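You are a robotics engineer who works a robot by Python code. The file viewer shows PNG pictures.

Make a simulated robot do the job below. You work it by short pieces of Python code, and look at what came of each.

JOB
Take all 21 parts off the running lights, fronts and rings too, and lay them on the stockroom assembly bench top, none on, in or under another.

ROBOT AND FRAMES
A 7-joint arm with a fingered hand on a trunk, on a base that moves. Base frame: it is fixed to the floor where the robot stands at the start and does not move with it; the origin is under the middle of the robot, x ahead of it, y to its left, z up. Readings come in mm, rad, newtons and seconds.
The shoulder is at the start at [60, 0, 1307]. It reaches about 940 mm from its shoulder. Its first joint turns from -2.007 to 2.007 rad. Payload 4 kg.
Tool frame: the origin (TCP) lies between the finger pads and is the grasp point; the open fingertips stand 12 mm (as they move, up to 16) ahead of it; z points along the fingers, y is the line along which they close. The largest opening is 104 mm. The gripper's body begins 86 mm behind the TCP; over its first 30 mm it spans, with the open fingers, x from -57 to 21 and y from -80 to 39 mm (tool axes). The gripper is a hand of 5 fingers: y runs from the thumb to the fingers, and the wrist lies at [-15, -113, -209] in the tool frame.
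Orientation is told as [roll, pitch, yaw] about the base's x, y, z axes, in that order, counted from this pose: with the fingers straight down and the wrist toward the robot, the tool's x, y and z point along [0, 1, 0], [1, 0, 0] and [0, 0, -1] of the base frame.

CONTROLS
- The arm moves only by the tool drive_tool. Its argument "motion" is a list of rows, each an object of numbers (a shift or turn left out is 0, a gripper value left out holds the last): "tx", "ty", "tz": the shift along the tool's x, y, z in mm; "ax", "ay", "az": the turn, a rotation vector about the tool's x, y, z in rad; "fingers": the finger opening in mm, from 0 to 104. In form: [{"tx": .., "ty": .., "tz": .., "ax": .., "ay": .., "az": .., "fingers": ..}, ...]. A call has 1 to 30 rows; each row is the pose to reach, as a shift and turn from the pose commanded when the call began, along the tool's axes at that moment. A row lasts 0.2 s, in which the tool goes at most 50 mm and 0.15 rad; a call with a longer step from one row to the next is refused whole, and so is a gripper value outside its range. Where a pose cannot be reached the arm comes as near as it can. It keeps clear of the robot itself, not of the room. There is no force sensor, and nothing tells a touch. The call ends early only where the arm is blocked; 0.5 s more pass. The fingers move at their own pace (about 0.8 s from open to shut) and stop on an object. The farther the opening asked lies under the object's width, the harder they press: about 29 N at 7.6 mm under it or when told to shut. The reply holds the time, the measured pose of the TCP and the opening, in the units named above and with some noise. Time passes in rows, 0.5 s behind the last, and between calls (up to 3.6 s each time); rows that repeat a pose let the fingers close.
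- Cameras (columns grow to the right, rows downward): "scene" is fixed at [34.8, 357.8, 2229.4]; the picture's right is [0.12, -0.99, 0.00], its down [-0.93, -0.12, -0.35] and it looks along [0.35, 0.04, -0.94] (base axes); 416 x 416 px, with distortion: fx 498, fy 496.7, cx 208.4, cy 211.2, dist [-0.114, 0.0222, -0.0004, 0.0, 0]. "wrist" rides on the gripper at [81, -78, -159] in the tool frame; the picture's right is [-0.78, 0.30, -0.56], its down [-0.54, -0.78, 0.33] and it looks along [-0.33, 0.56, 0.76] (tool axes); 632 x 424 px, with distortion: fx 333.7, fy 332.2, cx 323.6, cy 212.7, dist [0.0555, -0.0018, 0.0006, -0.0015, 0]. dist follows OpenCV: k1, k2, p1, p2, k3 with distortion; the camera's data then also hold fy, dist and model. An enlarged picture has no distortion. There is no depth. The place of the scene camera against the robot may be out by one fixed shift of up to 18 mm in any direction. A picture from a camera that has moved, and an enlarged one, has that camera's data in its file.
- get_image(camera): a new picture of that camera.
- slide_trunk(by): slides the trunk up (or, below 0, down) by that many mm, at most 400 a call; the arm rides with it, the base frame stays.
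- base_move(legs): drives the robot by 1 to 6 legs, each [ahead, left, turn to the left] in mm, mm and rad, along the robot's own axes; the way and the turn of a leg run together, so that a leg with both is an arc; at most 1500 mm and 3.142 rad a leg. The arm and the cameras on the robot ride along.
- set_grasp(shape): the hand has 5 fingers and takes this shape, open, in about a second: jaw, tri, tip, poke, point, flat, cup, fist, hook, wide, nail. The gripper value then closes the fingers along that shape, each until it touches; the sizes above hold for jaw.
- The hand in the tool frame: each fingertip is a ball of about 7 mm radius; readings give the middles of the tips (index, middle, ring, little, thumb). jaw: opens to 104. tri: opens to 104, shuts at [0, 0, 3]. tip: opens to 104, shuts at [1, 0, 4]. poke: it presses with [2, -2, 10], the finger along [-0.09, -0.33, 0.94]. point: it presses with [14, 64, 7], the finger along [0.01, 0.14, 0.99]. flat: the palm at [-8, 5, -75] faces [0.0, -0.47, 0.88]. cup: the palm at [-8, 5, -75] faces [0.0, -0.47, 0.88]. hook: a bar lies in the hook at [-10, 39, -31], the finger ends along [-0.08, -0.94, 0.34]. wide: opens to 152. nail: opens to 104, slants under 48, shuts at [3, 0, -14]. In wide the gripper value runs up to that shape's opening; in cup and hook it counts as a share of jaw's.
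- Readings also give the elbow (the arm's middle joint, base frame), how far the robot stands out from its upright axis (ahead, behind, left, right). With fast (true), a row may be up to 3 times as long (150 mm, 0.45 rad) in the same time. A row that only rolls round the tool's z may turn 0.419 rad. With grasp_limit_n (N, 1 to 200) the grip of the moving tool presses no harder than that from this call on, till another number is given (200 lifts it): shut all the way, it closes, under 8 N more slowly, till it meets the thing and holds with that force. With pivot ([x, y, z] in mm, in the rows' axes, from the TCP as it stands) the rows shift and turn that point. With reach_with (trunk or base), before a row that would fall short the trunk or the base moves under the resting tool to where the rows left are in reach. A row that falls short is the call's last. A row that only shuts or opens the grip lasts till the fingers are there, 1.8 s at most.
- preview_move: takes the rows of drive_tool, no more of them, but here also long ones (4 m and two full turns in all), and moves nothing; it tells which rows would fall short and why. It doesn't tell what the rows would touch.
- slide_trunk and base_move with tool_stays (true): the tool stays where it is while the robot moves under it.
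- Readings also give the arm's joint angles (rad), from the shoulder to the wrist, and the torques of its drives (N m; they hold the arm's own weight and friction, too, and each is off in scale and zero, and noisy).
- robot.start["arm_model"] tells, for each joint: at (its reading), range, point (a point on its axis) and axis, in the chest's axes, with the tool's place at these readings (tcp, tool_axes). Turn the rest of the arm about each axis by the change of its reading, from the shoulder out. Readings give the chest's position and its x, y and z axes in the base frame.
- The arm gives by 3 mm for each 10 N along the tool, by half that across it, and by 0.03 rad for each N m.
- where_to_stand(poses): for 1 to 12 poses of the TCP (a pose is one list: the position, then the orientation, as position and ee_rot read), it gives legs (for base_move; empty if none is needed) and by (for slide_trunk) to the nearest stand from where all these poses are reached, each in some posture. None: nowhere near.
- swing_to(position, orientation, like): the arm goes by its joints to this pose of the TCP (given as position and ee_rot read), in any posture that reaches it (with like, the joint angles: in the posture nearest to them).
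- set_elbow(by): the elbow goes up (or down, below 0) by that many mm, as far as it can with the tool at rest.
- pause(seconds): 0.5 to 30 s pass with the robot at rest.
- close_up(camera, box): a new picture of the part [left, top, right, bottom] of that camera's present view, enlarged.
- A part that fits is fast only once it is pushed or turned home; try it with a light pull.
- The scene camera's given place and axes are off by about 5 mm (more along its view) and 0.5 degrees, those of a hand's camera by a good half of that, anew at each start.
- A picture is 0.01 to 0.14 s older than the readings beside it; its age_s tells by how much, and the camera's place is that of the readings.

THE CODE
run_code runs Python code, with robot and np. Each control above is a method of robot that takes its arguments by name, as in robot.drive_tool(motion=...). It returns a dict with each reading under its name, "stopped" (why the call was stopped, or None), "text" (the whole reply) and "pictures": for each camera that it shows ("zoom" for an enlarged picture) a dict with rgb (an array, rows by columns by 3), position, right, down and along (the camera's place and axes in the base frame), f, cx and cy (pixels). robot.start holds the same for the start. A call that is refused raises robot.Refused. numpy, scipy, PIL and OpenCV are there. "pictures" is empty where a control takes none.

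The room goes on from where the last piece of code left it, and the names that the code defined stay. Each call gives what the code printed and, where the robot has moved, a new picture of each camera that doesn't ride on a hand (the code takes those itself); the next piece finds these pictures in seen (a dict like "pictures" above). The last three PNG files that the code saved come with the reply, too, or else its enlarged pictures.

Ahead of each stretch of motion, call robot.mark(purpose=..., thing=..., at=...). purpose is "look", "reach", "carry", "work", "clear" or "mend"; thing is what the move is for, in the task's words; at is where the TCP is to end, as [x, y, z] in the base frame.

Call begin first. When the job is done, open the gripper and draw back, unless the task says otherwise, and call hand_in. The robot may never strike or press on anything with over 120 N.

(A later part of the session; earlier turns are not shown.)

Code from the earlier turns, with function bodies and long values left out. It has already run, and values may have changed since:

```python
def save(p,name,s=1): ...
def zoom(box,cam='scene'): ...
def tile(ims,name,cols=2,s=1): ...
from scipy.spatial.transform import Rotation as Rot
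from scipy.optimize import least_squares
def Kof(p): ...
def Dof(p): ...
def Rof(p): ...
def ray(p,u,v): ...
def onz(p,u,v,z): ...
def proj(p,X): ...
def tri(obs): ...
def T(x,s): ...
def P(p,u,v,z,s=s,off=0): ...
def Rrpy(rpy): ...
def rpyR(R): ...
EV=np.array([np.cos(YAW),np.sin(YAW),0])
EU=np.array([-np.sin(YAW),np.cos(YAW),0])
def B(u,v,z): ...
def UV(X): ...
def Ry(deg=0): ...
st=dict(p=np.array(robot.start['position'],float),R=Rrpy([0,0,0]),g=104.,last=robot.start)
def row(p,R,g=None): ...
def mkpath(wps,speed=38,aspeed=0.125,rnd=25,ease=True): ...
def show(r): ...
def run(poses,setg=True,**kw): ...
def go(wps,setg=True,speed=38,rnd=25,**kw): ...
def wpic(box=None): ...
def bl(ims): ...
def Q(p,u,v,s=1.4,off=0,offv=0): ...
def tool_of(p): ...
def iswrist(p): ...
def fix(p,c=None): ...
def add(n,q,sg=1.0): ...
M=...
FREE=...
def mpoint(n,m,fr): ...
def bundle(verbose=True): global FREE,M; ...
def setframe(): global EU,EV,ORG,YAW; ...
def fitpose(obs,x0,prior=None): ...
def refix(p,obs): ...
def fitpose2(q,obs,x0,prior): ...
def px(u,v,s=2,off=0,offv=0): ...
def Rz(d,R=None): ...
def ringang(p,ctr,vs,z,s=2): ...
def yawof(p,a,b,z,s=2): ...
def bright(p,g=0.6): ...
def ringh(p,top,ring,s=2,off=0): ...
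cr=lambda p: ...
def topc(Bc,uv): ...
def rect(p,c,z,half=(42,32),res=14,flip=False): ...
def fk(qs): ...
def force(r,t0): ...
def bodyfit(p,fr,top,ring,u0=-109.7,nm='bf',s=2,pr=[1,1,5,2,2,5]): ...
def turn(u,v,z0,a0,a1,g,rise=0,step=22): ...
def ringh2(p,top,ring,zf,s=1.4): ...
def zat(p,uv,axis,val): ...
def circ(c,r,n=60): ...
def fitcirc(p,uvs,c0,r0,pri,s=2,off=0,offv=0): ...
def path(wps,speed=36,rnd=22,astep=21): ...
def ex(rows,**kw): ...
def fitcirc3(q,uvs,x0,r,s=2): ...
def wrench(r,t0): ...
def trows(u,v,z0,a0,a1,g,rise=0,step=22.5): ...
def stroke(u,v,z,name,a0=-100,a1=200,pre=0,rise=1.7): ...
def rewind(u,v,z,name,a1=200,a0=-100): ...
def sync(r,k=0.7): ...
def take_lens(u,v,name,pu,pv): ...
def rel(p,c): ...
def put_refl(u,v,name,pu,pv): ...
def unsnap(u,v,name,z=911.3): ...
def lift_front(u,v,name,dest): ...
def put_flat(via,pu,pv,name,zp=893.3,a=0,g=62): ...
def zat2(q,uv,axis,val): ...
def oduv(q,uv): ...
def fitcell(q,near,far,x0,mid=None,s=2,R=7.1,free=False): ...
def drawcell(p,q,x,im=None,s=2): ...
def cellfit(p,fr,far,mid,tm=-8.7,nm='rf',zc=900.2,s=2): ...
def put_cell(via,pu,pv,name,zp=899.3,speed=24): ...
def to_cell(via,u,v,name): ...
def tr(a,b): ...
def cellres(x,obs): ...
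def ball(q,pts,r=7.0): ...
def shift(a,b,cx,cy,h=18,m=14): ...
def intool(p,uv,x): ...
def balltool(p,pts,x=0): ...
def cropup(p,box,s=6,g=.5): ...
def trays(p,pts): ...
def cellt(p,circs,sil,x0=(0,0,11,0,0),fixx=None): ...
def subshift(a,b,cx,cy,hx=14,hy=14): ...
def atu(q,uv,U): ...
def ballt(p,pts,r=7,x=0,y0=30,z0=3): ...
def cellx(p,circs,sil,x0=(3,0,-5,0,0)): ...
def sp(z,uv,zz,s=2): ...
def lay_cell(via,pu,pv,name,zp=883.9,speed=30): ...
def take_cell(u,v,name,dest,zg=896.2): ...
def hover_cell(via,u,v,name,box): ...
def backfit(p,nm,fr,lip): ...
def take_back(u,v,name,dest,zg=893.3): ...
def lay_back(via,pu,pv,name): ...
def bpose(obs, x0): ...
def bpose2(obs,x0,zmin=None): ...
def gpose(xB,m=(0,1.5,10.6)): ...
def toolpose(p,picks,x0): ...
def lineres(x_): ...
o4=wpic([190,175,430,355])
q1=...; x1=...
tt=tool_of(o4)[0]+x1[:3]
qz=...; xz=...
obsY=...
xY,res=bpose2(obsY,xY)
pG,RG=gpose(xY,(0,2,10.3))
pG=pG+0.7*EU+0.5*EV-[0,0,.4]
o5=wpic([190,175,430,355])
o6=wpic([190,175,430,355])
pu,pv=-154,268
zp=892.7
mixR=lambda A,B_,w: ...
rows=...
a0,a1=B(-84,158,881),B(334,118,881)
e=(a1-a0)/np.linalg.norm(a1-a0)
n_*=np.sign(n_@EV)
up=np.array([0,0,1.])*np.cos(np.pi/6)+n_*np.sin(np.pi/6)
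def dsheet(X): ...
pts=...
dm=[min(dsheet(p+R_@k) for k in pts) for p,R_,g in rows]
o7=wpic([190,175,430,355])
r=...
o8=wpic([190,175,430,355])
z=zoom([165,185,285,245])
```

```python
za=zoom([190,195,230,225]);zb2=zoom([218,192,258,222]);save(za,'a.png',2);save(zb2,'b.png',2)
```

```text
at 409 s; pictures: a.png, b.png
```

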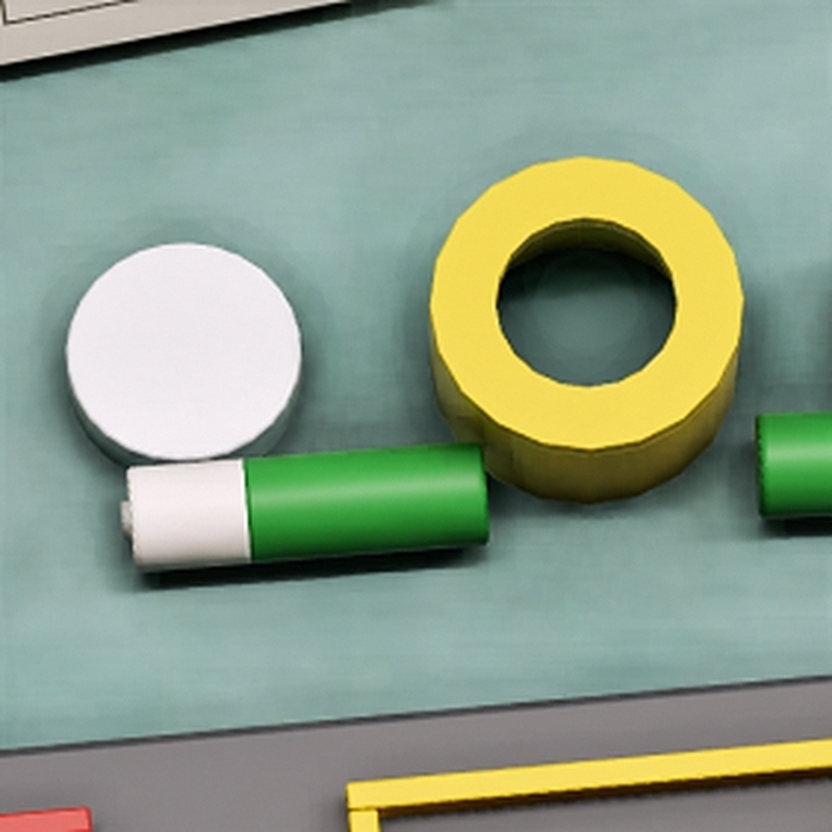

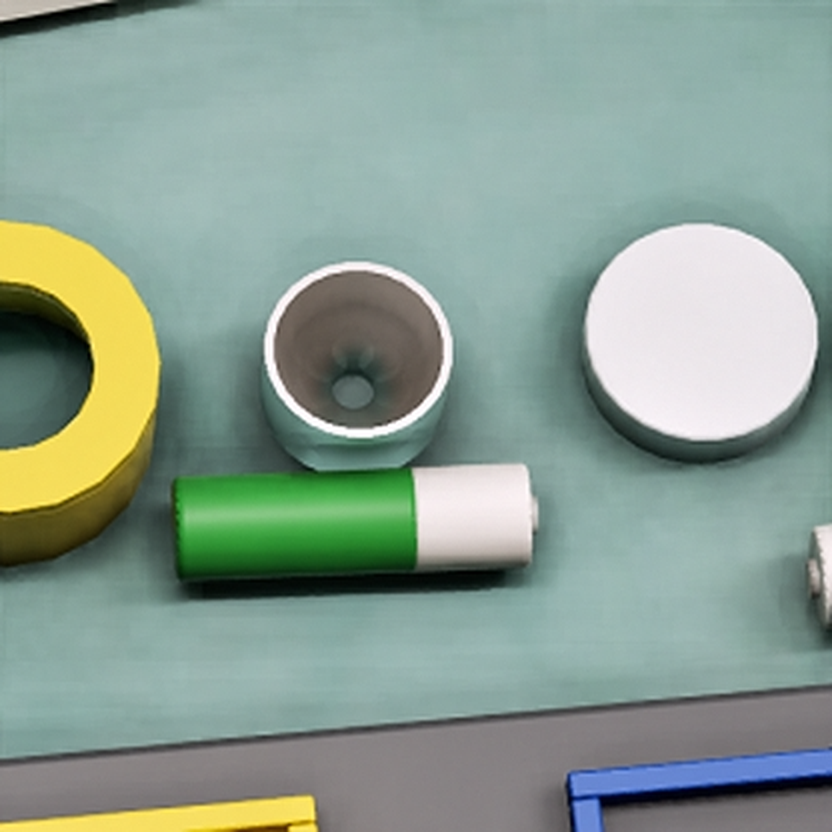

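```python
qa,xa=refix(za,[(mpoint('yf_bl',M,FREE),px(347,786)),(mpoint('rf_br',M,FREE),px(91,808))]);print(xa)
S=lambda uv,zz:UV(onz(qa,*px(*uv),zz)).round(1)
le,ri,ce1,ce2=S((184,351),890),S((587,302),902),S((131,517),888),S((487,494),888);print(le,ri,ce1,ce2,S((744,300),902),S((301,350),890))
u,v=29.3,(ce1[1]+ce2[1])/2
robot.mark(purpose='clear',thing='yellow light back',at=list(B(pu-6,pv-35,940)))
r=ex(path([(pu,pv,920,0,76),(pu-6,pv-35,940,0,76)],speed=36))
robot.mark(purpose='mend',thing='yellow light far cell',at=list(B(u,v,895)))
r=robot.set_grasp(shape='tip');st['g']=r['finger_gap']
rows=path([(-160,85,942),(u-14,v,938),(u,v,920)],speed=44,rnd=45)
rows=[x[:3]+(0,19) for x in rows]
dm=[min(dsheet(B(*x[:3])+Ry(0)@k) for k in pts) for x in rows];print(np.round(dm));assert min(dm)>15
r=ex(rows);print(r['fingertips'][0],r['fingertips'][4])
s1=wpic([220,185,400,320]);save(bright(s1,.8),'a.png',2)
```

```text
[ 0.   0.   0.  -0.1  0.1  0.1]
[ 53.9  94.8 890. ] [ -1.5  92.2 902. ] [ 63.3  72.  888. ] [ 14.3  70.7 888. ] [-23.   90.4 902. ] [ 37.8  93.5 890. ]
t 409.9 uvz [-160.5  231.7  938.5] cmd [-160.  233.  940.] rot [ 0.   0.1 12. ] gap 76.6 stopped None
[58. 56. 56. 50. 39. 35. 34. 33. 28. 22.]
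t 413.5 uvz [ 30.4  71.5 918. ] cmd [ 29.3  71.3 920. ] rot [ 0.   0.2 12. ] gap 18.1 stopped None
[-0.1, 16.4, 4.3] [0.2, -17.5, 2.5]
at 414 s; pictures: scene, a.png
```

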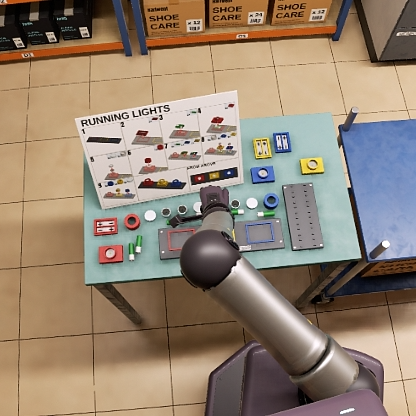

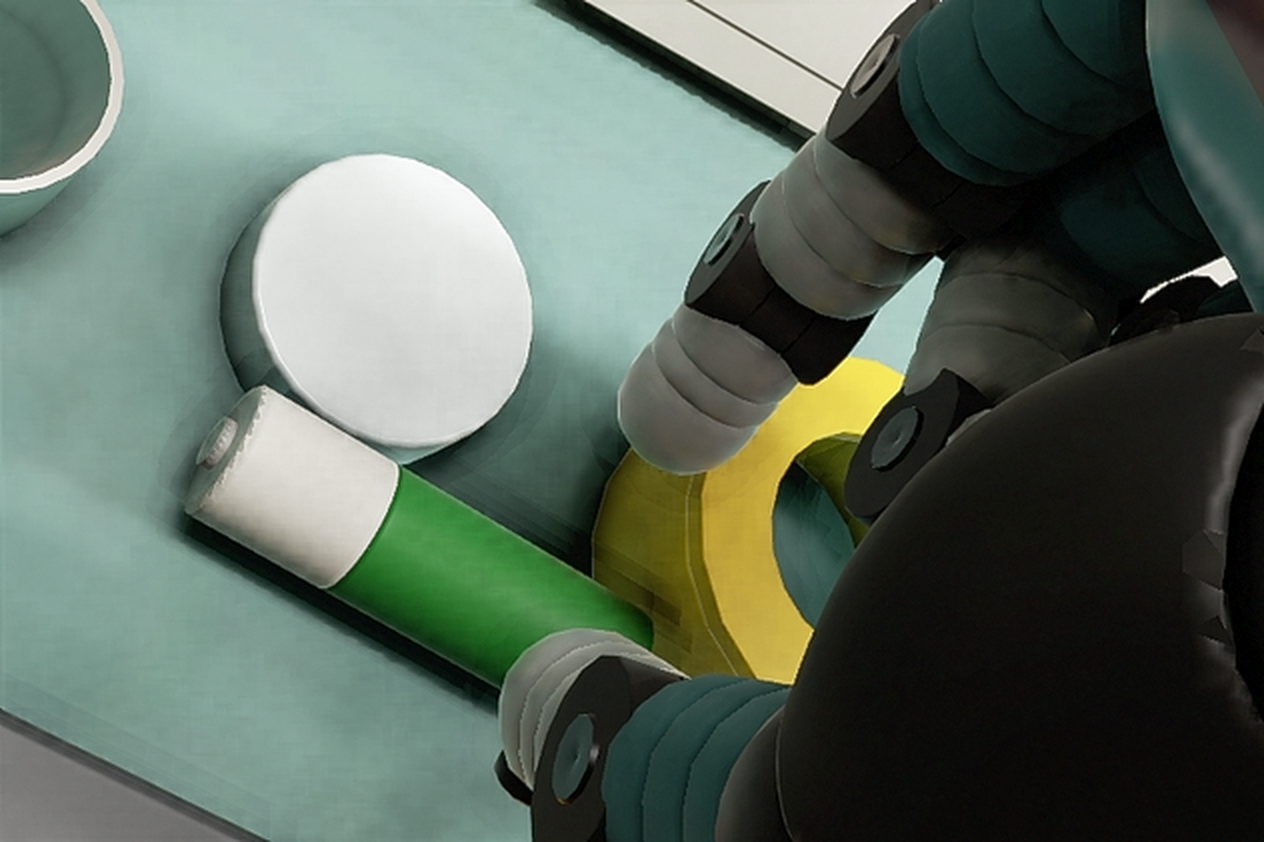

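```python
q=fix(s1);cp=[(378,153),(533,315),(410,447),(253,305),(300,178),(490,420),(480,195),(300,395)]
s=least_squares(lambda c:[np.linalg.norm(UV(onz(q,*px(*p),c[2]))[:2]-c[:2])-16 for p in cp],[54,95,890]);tt=UV(tool_of(s1)[0]);print(s.x,s.fun.round(1),tt)
s=least_squares(lambda c:[np.linalg.norm(UV(onz(q,*px(*p),890))[:2]-c[:2])-c[2] for p in cp],[54,95,16]);print(s.x)
true=tt[:2]+le[:2]-s.x[:2];print('true',true)
u2,v2=np.array([u,v])+np.clip([29.0,71.5]-true,-2,2);print(u2,v2)
zg=895.6
r=ex([(u2,v2,912,0,19),(u2,v2,903,0,19),(u2,v2,897.5,0,19),(u2,v2,zg,0,19),(u2,v2,zg,0,0),(u2,v2,zg,0,0)],grasp_limit_n=4);print(r['fingertips'][0],r['fingertips'][4])
s2=wpic([220,185,400,320])
if 7<r['finger_gap']<15:
    r=ex([(u2+.3,v2-3,zg+.3,0,0),(u2+1,v2-8,zg+.3,0,0),(u2+1.7,v2-13,zg+.2,0,0),(u2+2,v2-15.5,zg,0,0)])
s3=wpic([220,185,400,320]);tile([bright(s2,.8),bright(s3,.8)],'a.png')
```

```text
[ 55.5  93.2 891.5] [-0.1 -0.1 -0.   0.2 -0.   0.1  0.1 -0.1] [ 30.8  71.2 918.9]
[55.1 94.  16.1]
true [29.7 71.9]
28.6480751151875 70.90187633035849
t 416.0 uvz [ 28.8  70.8 895.3] cmd [ 28.6  70.9 895.6] rot [-0.1  0.2 12. ] gap 8.0 stopped None
[0.4, 9.6, 4.4] [-0.4, -14.9, 2.8]
t 417.4 uvz [ 30.4  58.4 895.4] cmd [ 30.6  55.4 895.6] rot [ 0.  0. 12.] gap 8.1 stopped None
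at 417 s; pictures: scene, a.png
```

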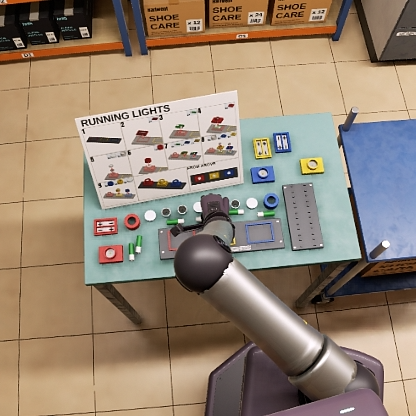

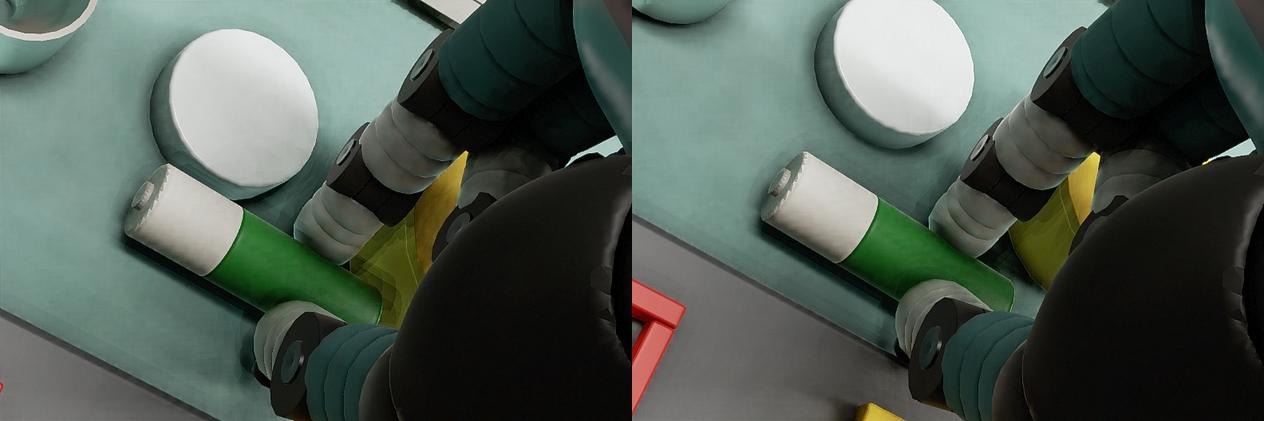

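```python
robot.mark(purpose='clear',thing='yellow light far cell',at=list(B(-215,-50,1010)))
r=ex([(30.5,59,zg,0,0),(30.4,60.5,zg+.2,0,17),(30.3,61.5,zg+.8,0,17),(30.3,61.5,zg+3,0,17),(30.3,61,zg+9,0,17)])
s4=wpic([220,185,400,320])
r=ex(path([(30,60,930,0,20),(-10,35,975,0,60),(-215,-50,1010,0,90)],speed=44,rnd=40))
za=zoom([85,190,205,280]);zb2=zoom([185,120,335,260]);zc=zoom([165,185,285,245])
save(za,'a.png',2);save(zb2,'b.png',2.5);save(zc,'c.png',2.5)
```

```text
t 419.9 uvz [ 29.2  62.  905.2] cmd [ 30.3  61.  904.6] rot [-0.1  0.2 12. ] gap 18.9 stopped None
t 422.3 uvz [-215.   -49.9 1011.7] cmd [-215.  -50. 1010.] rot [ 0.   0.2 12.1] gap 90.8 stopped None
at 422 s; pictures: scene, a.png, b.png, c.png
```

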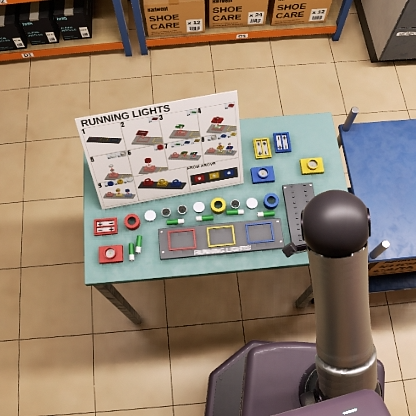

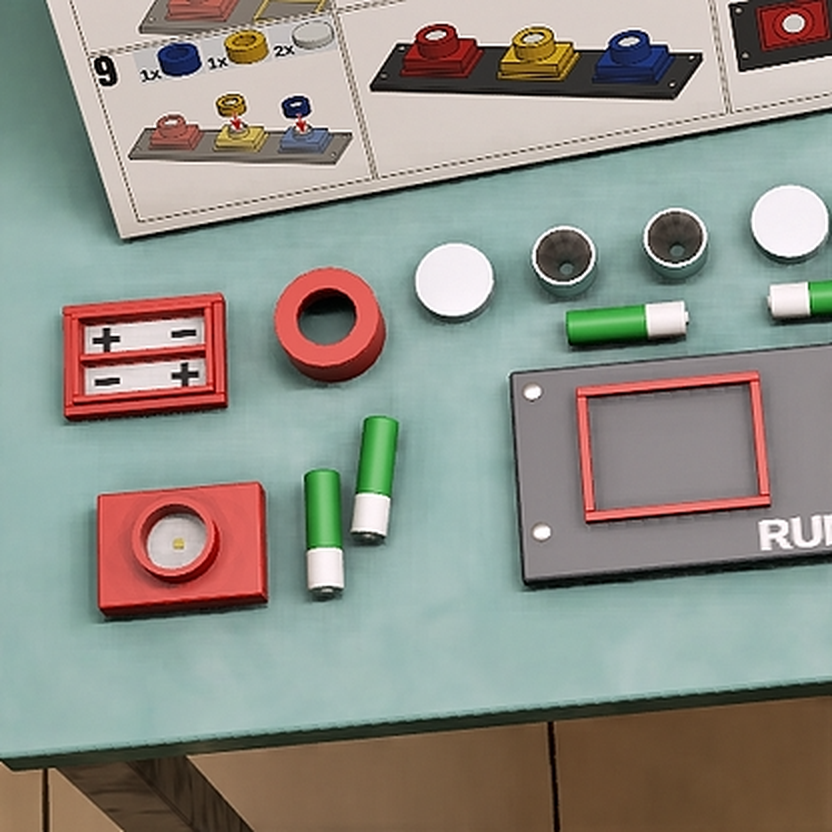

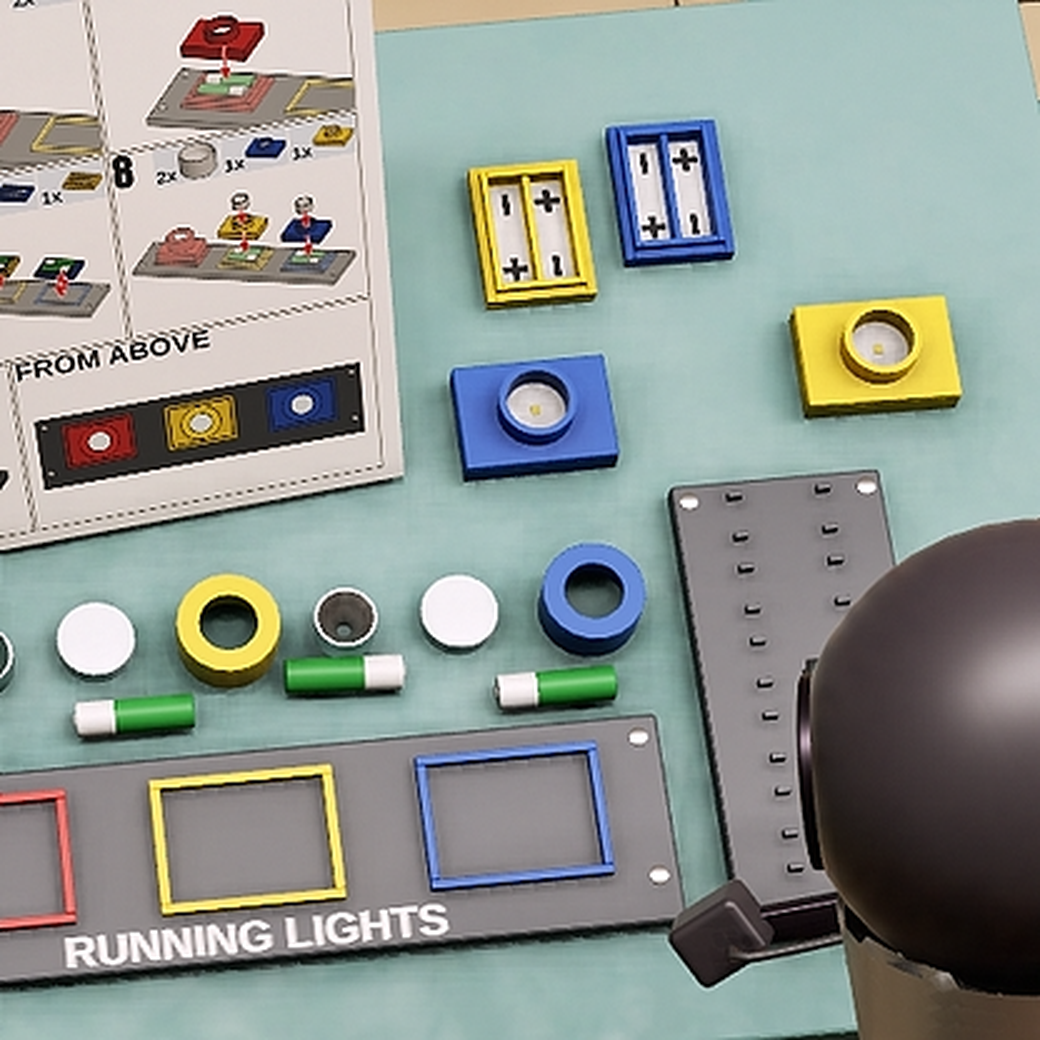

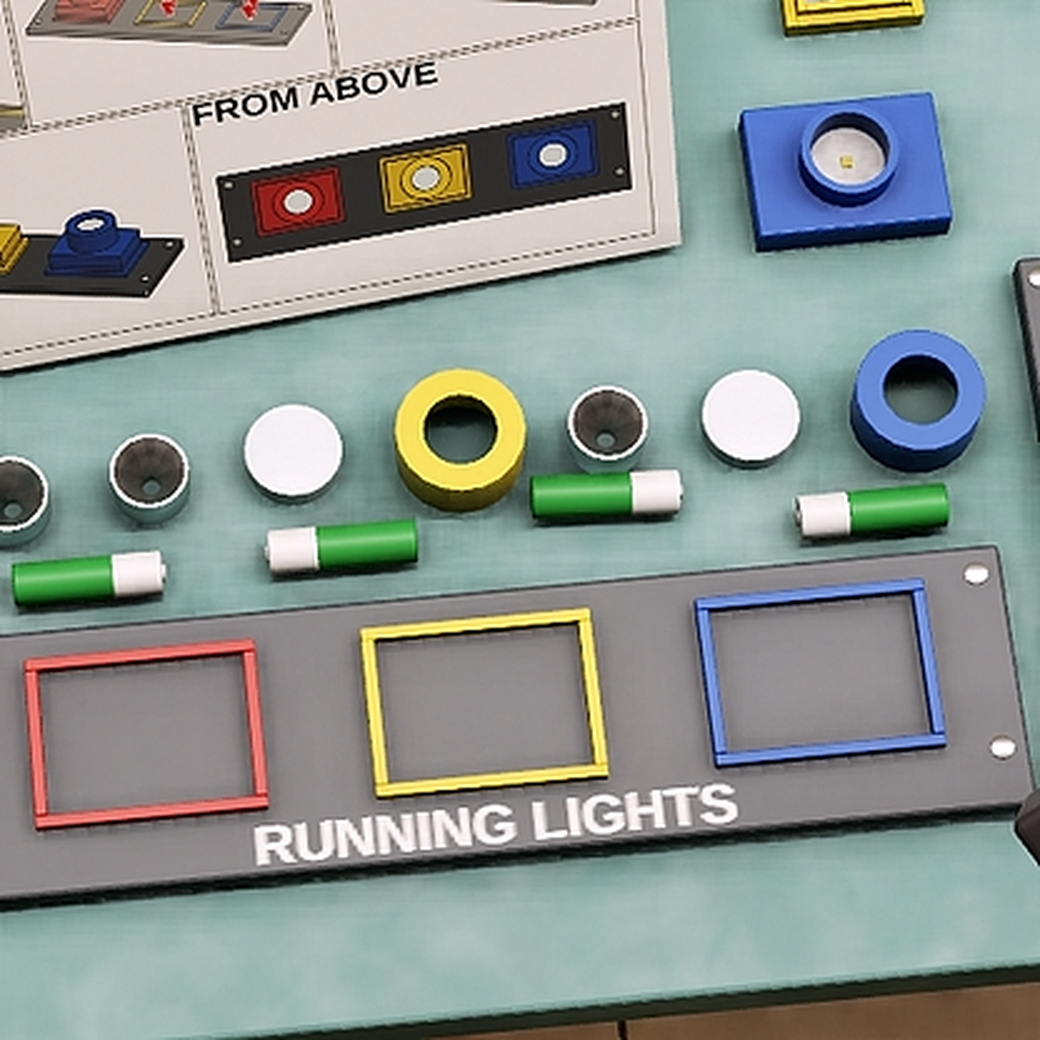

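Request:
hand_in()

```text
Handed in.
```

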